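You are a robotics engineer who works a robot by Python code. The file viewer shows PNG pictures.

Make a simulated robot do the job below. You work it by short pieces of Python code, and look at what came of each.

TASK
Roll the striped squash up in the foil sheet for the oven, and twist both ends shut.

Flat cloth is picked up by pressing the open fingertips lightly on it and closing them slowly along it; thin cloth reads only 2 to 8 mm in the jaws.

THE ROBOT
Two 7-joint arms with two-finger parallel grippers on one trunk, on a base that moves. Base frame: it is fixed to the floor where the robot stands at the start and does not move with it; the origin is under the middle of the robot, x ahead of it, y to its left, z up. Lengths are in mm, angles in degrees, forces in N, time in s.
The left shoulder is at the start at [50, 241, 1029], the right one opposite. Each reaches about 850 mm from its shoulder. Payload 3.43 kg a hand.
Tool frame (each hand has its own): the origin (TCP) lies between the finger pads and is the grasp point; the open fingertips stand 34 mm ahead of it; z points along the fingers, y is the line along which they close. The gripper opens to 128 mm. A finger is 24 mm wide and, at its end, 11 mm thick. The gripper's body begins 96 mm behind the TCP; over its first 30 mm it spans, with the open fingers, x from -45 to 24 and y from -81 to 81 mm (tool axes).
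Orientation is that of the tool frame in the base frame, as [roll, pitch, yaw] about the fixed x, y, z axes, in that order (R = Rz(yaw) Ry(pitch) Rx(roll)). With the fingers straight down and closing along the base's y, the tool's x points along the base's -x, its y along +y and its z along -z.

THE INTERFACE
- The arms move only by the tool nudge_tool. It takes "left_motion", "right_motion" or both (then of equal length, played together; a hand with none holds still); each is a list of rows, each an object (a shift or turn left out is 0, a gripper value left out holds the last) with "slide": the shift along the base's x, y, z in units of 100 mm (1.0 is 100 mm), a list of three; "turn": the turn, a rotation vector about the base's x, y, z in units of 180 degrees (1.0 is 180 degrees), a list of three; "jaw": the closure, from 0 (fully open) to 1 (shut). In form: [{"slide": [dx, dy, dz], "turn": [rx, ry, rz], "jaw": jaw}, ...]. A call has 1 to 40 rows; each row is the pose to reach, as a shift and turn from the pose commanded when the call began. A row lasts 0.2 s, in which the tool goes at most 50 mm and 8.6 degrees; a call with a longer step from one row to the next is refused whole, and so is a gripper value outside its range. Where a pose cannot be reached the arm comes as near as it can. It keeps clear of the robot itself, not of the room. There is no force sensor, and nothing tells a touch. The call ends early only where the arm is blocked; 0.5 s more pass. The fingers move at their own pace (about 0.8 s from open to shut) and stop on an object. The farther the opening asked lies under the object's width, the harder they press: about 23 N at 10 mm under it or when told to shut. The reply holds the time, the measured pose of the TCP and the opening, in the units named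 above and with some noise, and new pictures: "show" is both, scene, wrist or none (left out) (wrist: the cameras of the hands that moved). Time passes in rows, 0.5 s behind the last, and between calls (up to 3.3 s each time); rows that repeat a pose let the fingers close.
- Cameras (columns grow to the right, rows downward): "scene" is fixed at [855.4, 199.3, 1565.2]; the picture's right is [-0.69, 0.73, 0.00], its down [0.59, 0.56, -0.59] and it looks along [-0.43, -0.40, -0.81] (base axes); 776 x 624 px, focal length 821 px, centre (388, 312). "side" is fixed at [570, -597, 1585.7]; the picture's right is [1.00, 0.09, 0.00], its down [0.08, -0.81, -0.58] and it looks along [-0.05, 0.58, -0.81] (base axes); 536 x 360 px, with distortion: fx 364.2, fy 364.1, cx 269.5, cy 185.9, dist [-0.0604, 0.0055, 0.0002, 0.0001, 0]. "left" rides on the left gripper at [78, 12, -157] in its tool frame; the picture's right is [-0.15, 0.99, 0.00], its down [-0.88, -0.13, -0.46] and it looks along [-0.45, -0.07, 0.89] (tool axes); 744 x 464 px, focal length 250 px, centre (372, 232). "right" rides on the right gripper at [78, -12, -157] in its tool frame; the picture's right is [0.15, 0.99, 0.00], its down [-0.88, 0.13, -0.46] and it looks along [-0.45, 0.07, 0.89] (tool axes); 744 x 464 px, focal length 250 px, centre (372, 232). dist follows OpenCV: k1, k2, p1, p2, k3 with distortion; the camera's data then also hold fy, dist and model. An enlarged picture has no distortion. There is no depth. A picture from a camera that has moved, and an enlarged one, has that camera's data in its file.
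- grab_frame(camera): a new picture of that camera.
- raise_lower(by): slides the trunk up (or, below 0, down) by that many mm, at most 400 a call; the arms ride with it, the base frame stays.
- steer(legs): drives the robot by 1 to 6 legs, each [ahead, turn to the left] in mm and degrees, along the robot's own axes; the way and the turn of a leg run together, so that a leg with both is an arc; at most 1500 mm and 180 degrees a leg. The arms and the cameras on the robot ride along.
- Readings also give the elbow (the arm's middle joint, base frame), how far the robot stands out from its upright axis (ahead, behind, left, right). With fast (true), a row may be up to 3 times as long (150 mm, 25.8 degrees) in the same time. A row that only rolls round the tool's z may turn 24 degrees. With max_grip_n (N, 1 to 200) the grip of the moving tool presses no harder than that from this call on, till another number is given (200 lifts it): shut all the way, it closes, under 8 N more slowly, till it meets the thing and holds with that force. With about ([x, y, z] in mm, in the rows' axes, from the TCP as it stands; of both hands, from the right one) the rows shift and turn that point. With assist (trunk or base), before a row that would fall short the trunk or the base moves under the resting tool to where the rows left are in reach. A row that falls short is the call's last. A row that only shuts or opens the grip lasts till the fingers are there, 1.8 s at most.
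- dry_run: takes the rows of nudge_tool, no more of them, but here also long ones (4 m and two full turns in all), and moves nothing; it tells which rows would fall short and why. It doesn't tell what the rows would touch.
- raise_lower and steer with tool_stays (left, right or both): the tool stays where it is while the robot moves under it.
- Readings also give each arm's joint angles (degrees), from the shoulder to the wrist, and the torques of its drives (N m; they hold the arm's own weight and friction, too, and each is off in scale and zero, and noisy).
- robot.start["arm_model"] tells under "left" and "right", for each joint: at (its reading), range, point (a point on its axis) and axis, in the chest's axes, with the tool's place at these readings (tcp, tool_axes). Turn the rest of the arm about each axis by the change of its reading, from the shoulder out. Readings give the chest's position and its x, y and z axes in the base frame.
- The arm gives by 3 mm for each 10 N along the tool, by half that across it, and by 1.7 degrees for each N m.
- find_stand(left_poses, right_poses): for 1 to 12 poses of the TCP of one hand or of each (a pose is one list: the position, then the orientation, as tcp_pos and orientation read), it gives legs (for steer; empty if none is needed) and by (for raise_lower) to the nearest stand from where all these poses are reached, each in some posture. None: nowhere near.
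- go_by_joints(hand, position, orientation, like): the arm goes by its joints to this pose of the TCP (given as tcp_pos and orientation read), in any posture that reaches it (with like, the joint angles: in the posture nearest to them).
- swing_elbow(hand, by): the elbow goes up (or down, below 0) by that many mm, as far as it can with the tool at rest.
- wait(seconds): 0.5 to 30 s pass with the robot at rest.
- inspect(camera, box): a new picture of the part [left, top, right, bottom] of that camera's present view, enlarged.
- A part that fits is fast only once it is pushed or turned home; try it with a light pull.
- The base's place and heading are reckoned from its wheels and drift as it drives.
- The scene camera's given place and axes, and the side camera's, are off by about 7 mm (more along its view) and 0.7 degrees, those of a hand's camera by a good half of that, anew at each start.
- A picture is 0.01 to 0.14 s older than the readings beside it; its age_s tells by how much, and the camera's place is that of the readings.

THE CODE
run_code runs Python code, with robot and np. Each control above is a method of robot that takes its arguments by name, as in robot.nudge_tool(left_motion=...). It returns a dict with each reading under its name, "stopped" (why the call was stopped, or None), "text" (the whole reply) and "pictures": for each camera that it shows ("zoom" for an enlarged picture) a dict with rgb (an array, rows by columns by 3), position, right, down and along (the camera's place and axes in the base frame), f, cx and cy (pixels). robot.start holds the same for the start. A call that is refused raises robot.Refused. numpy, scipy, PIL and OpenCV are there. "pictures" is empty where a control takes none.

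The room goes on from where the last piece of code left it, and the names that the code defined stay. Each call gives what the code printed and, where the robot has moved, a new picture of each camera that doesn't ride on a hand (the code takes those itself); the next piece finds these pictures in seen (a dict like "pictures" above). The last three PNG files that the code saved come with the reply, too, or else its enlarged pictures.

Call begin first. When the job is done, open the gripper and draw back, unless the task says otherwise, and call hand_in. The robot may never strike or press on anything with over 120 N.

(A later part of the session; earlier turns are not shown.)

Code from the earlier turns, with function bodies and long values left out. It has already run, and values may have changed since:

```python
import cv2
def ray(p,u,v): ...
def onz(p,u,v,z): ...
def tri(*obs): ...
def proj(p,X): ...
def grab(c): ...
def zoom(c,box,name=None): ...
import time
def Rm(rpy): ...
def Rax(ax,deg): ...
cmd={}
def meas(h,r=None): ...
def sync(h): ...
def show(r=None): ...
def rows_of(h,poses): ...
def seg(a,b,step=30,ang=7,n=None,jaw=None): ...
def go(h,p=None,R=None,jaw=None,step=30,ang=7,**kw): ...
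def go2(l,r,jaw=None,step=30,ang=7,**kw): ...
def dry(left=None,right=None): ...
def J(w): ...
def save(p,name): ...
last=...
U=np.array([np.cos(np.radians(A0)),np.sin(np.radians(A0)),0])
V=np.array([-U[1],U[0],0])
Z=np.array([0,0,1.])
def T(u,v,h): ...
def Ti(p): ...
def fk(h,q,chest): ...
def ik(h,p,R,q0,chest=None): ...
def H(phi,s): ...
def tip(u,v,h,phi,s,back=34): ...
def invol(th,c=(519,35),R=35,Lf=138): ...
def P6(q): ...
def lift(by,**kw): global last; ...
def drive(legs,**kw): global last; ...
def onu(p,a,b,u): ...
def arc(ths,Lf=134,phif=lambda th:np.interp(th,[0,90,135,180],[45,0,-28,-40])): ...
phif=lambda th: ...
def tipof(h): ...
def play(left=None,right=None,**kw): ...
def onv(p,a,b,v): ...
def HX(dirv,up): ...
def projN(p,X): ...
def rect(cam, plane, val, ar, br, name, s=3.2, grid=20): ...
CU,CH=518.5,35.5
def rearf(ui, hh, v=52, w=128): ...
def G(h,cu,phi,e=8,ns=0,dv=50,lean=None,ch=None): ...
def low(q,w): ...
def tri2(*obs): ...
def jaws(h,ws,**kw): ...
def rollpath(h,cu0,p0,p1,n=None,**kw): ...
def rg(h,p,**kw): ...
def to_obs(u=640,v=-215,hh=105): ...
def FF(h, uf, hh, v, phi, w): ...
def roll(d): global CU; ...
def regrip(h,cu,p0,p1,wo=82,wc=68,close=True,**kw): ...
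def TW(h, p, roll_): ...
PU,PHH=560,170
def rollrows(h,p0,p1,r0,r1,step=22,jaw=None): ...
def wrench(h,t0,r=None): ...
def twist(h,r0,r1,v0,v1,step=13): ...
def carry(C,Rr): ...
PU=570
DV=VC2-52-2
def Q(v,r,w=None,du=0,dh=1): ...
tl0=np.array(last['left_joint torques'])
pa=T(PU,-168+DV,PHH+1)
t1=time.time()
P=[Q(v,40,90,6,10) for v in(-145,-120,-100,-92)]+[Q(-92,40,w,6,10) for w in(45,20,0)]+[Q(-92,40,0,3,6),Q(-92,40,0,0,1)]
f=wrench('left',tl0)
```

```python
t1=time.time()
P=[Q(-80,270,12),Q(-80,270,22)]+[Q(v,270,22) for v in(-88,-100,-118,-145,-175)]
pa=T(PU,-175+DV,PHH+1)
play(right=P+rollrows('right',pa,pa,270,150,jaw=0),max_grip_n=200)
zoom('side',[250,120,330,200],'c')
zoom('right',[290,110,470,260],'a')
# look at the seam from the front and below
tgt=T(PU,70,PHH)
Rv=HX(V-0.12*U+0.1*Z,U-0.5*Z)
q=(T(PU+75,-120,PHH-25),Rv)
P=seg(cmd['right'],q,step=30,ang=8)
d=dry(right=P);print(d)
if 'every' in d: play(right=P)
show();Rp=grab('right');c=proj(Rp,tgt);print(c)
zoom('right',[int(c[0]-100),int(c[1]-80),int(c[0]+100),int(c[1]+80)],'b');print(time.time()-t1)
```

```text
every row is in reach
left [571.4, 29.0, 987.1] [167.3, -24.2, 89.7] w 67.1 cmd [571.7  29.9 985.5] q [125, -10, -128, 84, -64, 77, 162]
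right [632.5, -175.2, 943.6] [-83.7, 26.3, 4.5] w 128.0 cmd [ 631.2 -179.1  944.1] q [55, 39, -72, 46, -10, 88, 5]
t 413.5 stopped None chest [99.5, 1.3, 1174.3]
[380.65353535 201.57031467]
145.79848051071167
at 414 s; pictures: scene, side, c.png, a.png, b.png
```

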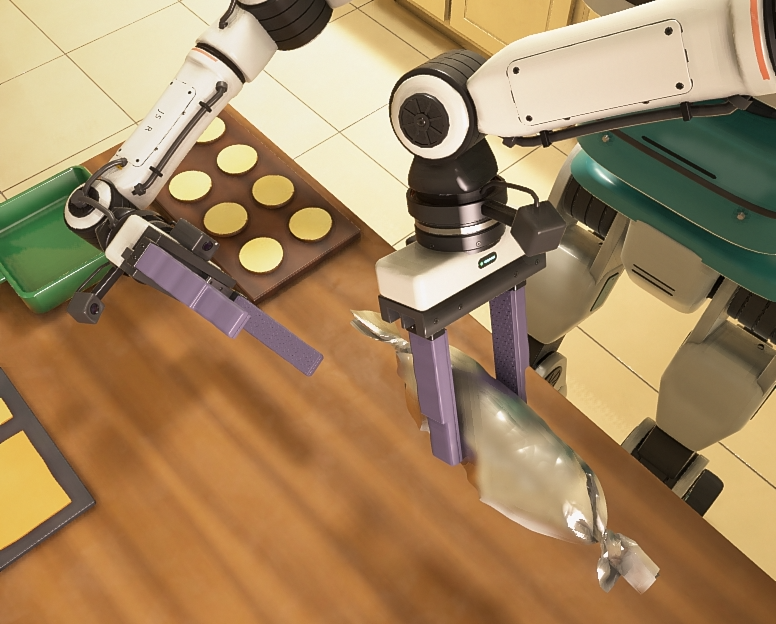

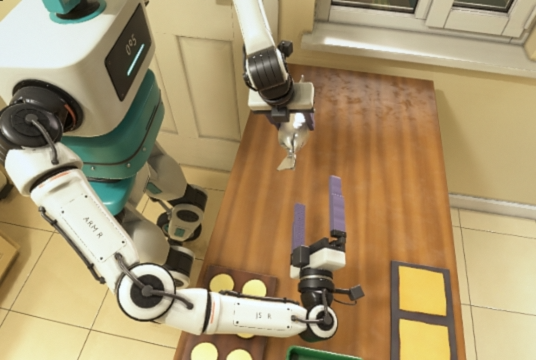

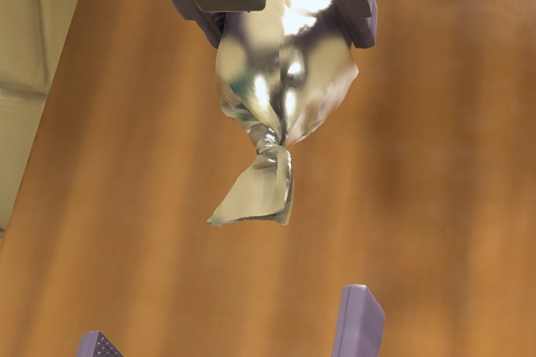

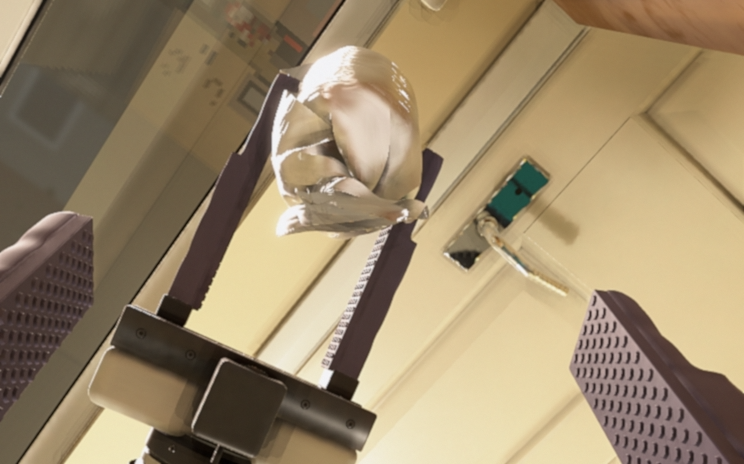

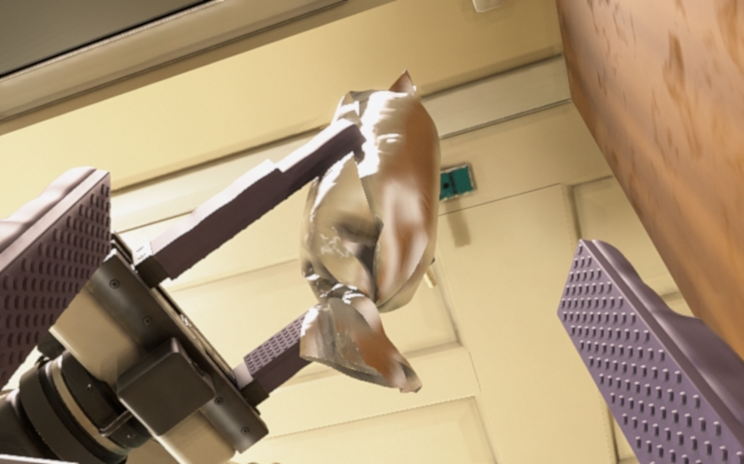

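```python
t1=time.time()
go('right',cmd['right'][0]+130*Z-40*V-50*U,step=40)
Cd=T(545,100,CH+12)
def put(C,a): return carry(C,Rax(V,a)*Rax(Z,180))
q1=put(Cd,15);q2=put(T(545,100,CH+1),15)
print(low(q2,67),low(q2,80))
P=seg(cmd['left'],q1,step=16,ang=4)+seg(q1,q2,step=3)
d=dry(left=P);print(d)
if 'every' in d:
    play(left=P[:-4]);ta=np.array(last['left_joint torques']);print(Ti(last['left_tcp_pos']),Ti(cmd['left'][0]))
    play(left=P[-4:]);print(Ti(last['left_tcp_pos']),Ti(cmd['left'][0]),wrench('left',ta))
show();print(time.time()-t1)
save(grab('left'),'left')
```

```text
OFF right 6.4 0.4
['t: 414.8', "right joints allow a turn about the tool's z of: [170.0, -220.0]"]
6.6 4.9
every row is in reach
[549.7  68.9  66.7] [549.4  70.6  63.7]
[548.2  69.4  54.5] [549.4  70.6  52.7] [ 0.4 -0.3  2.8]
left [552.3, 18.5, 853.6] [-163.4, -24.2, 77.8] w 66.8 cmd [553.5  19.6 851.8] q [92, -16, -124, 50, -68, 94, 142]
right [578.8, -208.3, 1075.5] [-83.6, 26.1, 4.3] w 128.0 cmd [ 577.7 -214.3 1074.1] q [59, 62, -68, 79, -5, 77, 16]
t 418.1 stopped None chest [99.5, -0.1, 1176.5]
95.22784614562988
at 418 s; pictures: scene, side, left.png
```

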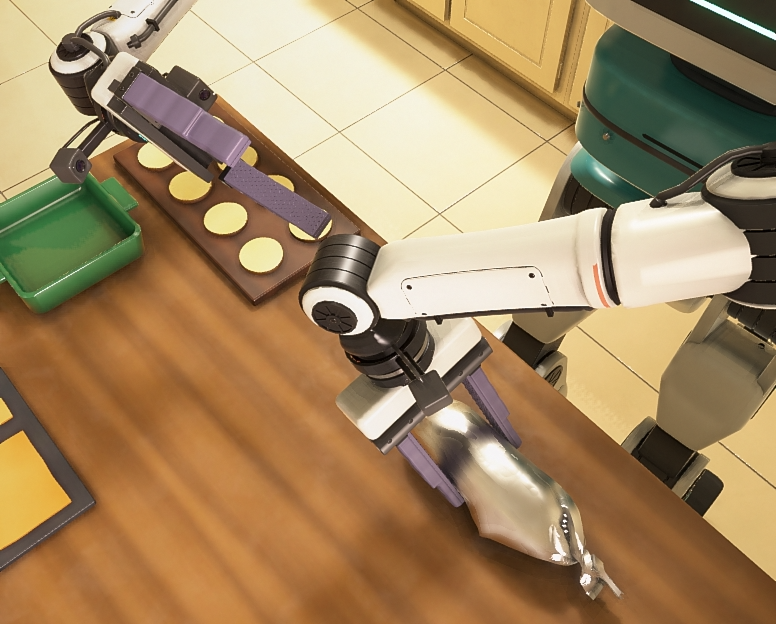

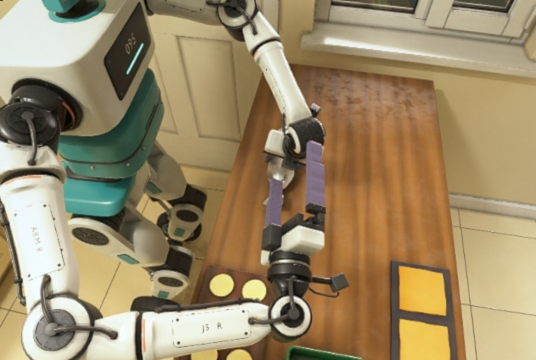

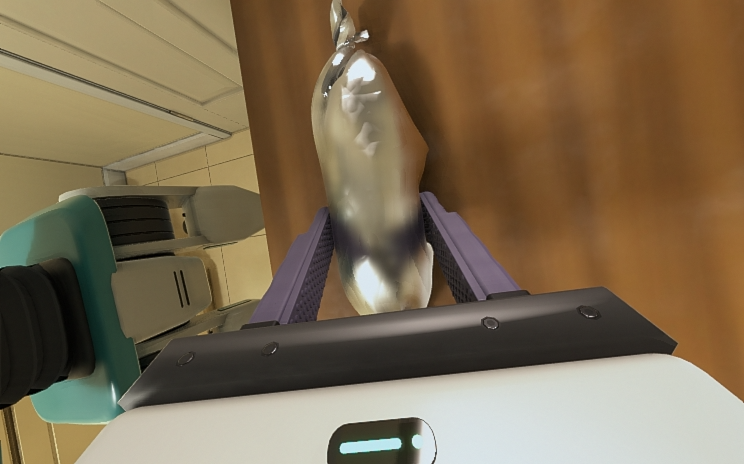

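```python
t1=time.time()
p,R=cmd['left'];p=p-1.2*Z
P=[(p,R,J(w)) for w in(60,66,70,74,79,85)]+[(p-R.apply([0,0,k]),R,J(w)) for k,w in[(6,90),(14,100),(28,110),(50,120),(80,128)]]
play(left=P,max_grip_n=200)
save(grab('left'),'l0')
go('left',T(470,230,260),Rax(Z,180)*H(0,-1),step=40,ang=8)
last=robot.wait(seconds=1.5)
show();print(time.time()-t1)
zoom('scene',[360,370,680,624],'b');zoom('side',[230,120,340,220],'c');
```

```text
OFF left 26.2 0.5
['t: 425.2', "left hand out of reach, approached as far as the arm can: row 11 (row 11: the arm would meet the robot's body; short by 29.0 mm and 0.0 degrees)", "left joints allow a turn about the tool's z of: [310.0, 0.0]"]
OFF left 30.2 0.7
['t: 427.1', "left joints allow a turn about the tool's z of: [320.0, -20.0]"]
left [481.9, 200.4, 1033.4] [-179.8, 0.2, 84.6] w 128.0 cmd [ 489.2  185.6 1059.1] q [116, 50, -102, 118, -72, 90, 150]
right [578.7, -208.3, 1075.6] [-83.6, 26.1, 4.3] w 128.0 cmd [ 577.7 -214.3 1074.1] q [60, 62, -70, 79, -4, 77, 16]
t 428.6 stopped None chest [99.2, 0.7, 1175.0]
122.59410643577576
at 429 s; pictures: scene, side, l0.png, b.png, c.png
```

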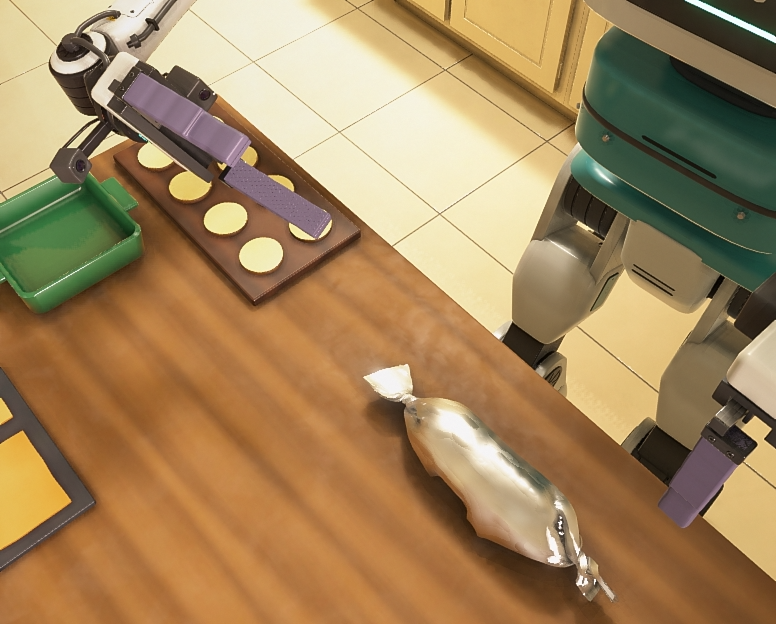

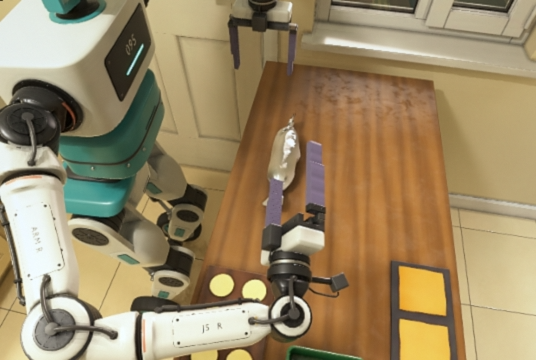

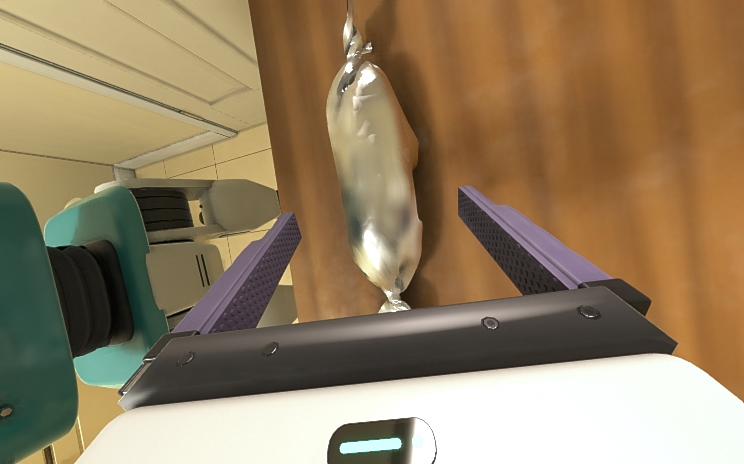

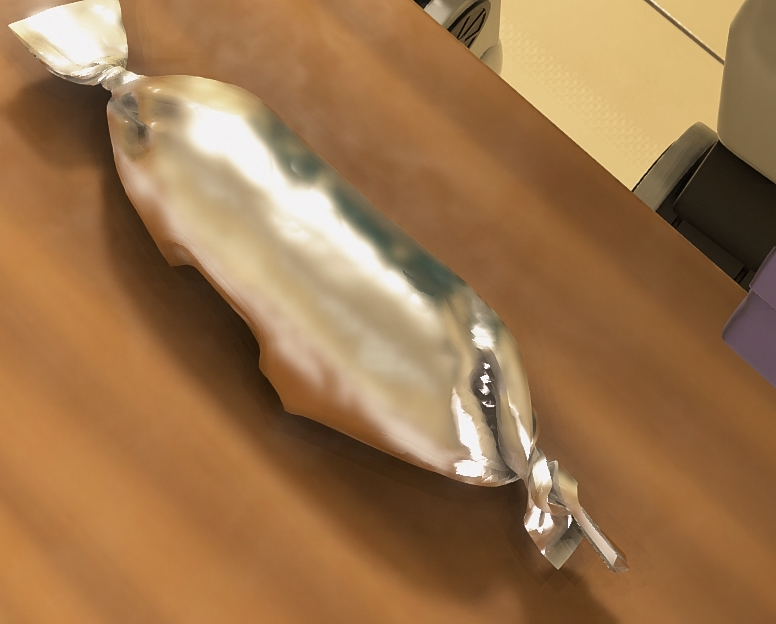

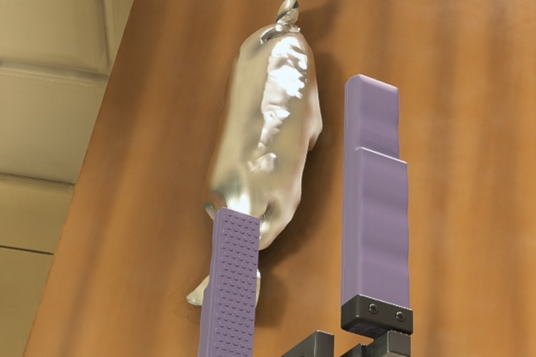

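```python
sync('left');sync('right')
a=grab('scene')['rgb'].astype(int)
go('right',cmd['right'][0]+60*Z-60*V-60*U,step=30)
last=robot.wait(seconds=3)
b=grab('scene')['rgb'].astype(int);s0=robot.start['pictures']['scene']['rgb'].astype(int)
def shift(i,j,box):
    f=lambda im:cv2.cvtColor(im[box[1]:box[3],box[0]:box[2]].astype('u1'),cv2.COLOR_RGB2GRAY).astype('f4')
    return np.round(cv2.phaseCorrelate(f(i),f(j))[0],2)
print('parcel',shift(a,b,(350,350,630,620)),'tray',shift(s0,b,(190,190,360,305)),'dish',shift(s0,b,(0,200,80,315)),'board',shift(s0,b,(0,400,100,570)))
show()
zoom('scene',[350,345,470,445],'a');zoom('scene',[520,510,640,615],'b');zoom('side',[230,110,340,220],'c');
```

```text
parcel [0.01 0.01] tray [-0.    0.03] dish [0.06 0.01] board [ 0.03 -0.01]
left [482.3, 200.9, 1034.0] [-179.8, 0.2, 84.6] w 128.0 cmd [ 481.9  200.4 1033.4] q [116, 50, -102, 118, -72, 90, 150]
right [512.8, -263.6, 1137.9] [-83.6, 26.2, 4.3] w 128.0 cmd [ 513.4 -262.5 1135.6] q [60, 79, -66, 92, 1, 80, 20]
t 433.0 stopped None chest [99.2, 0.7, 1175.0]
at 433 s; pictures: scene, side, a.png, b.png, c.png
```

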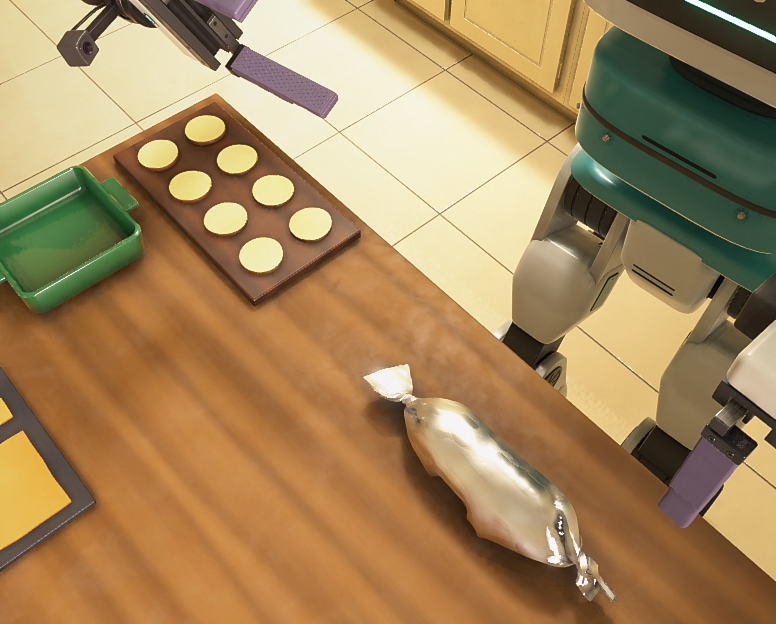

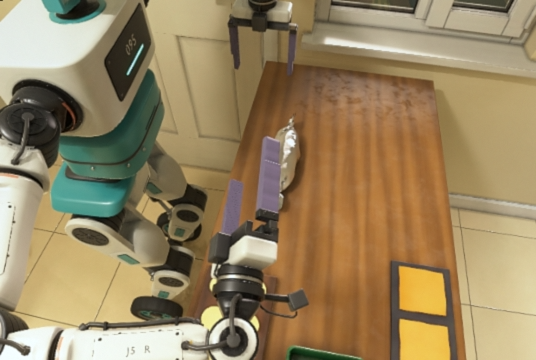

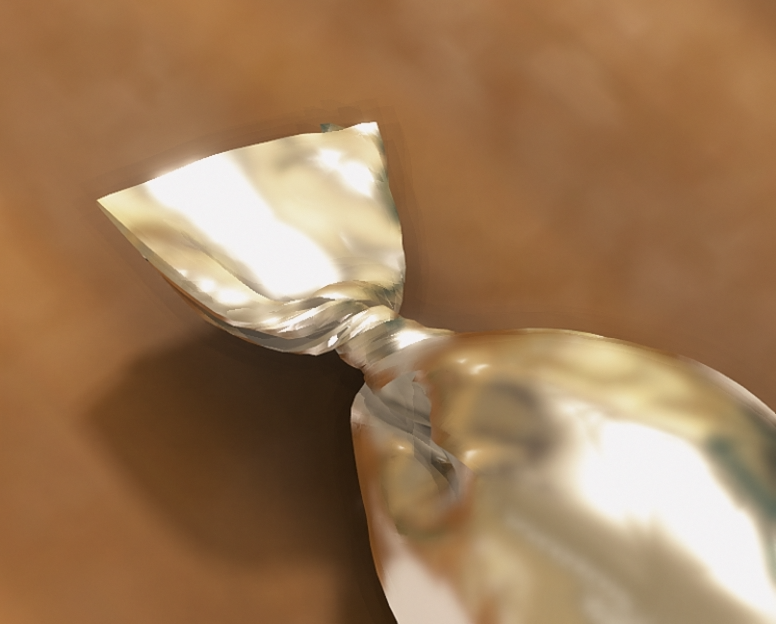

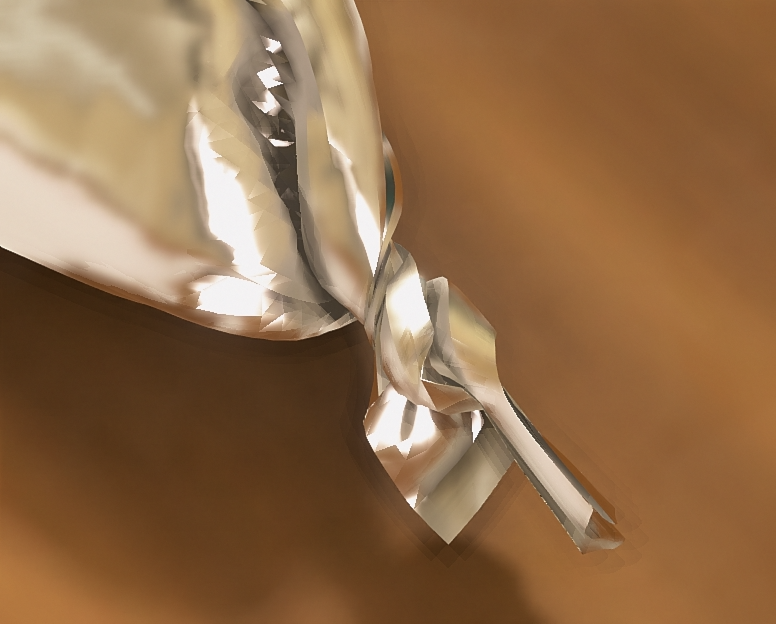

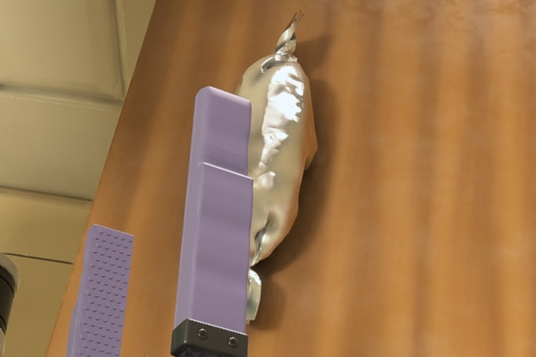

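Request:
hand_in()

```text
Handed in.
```

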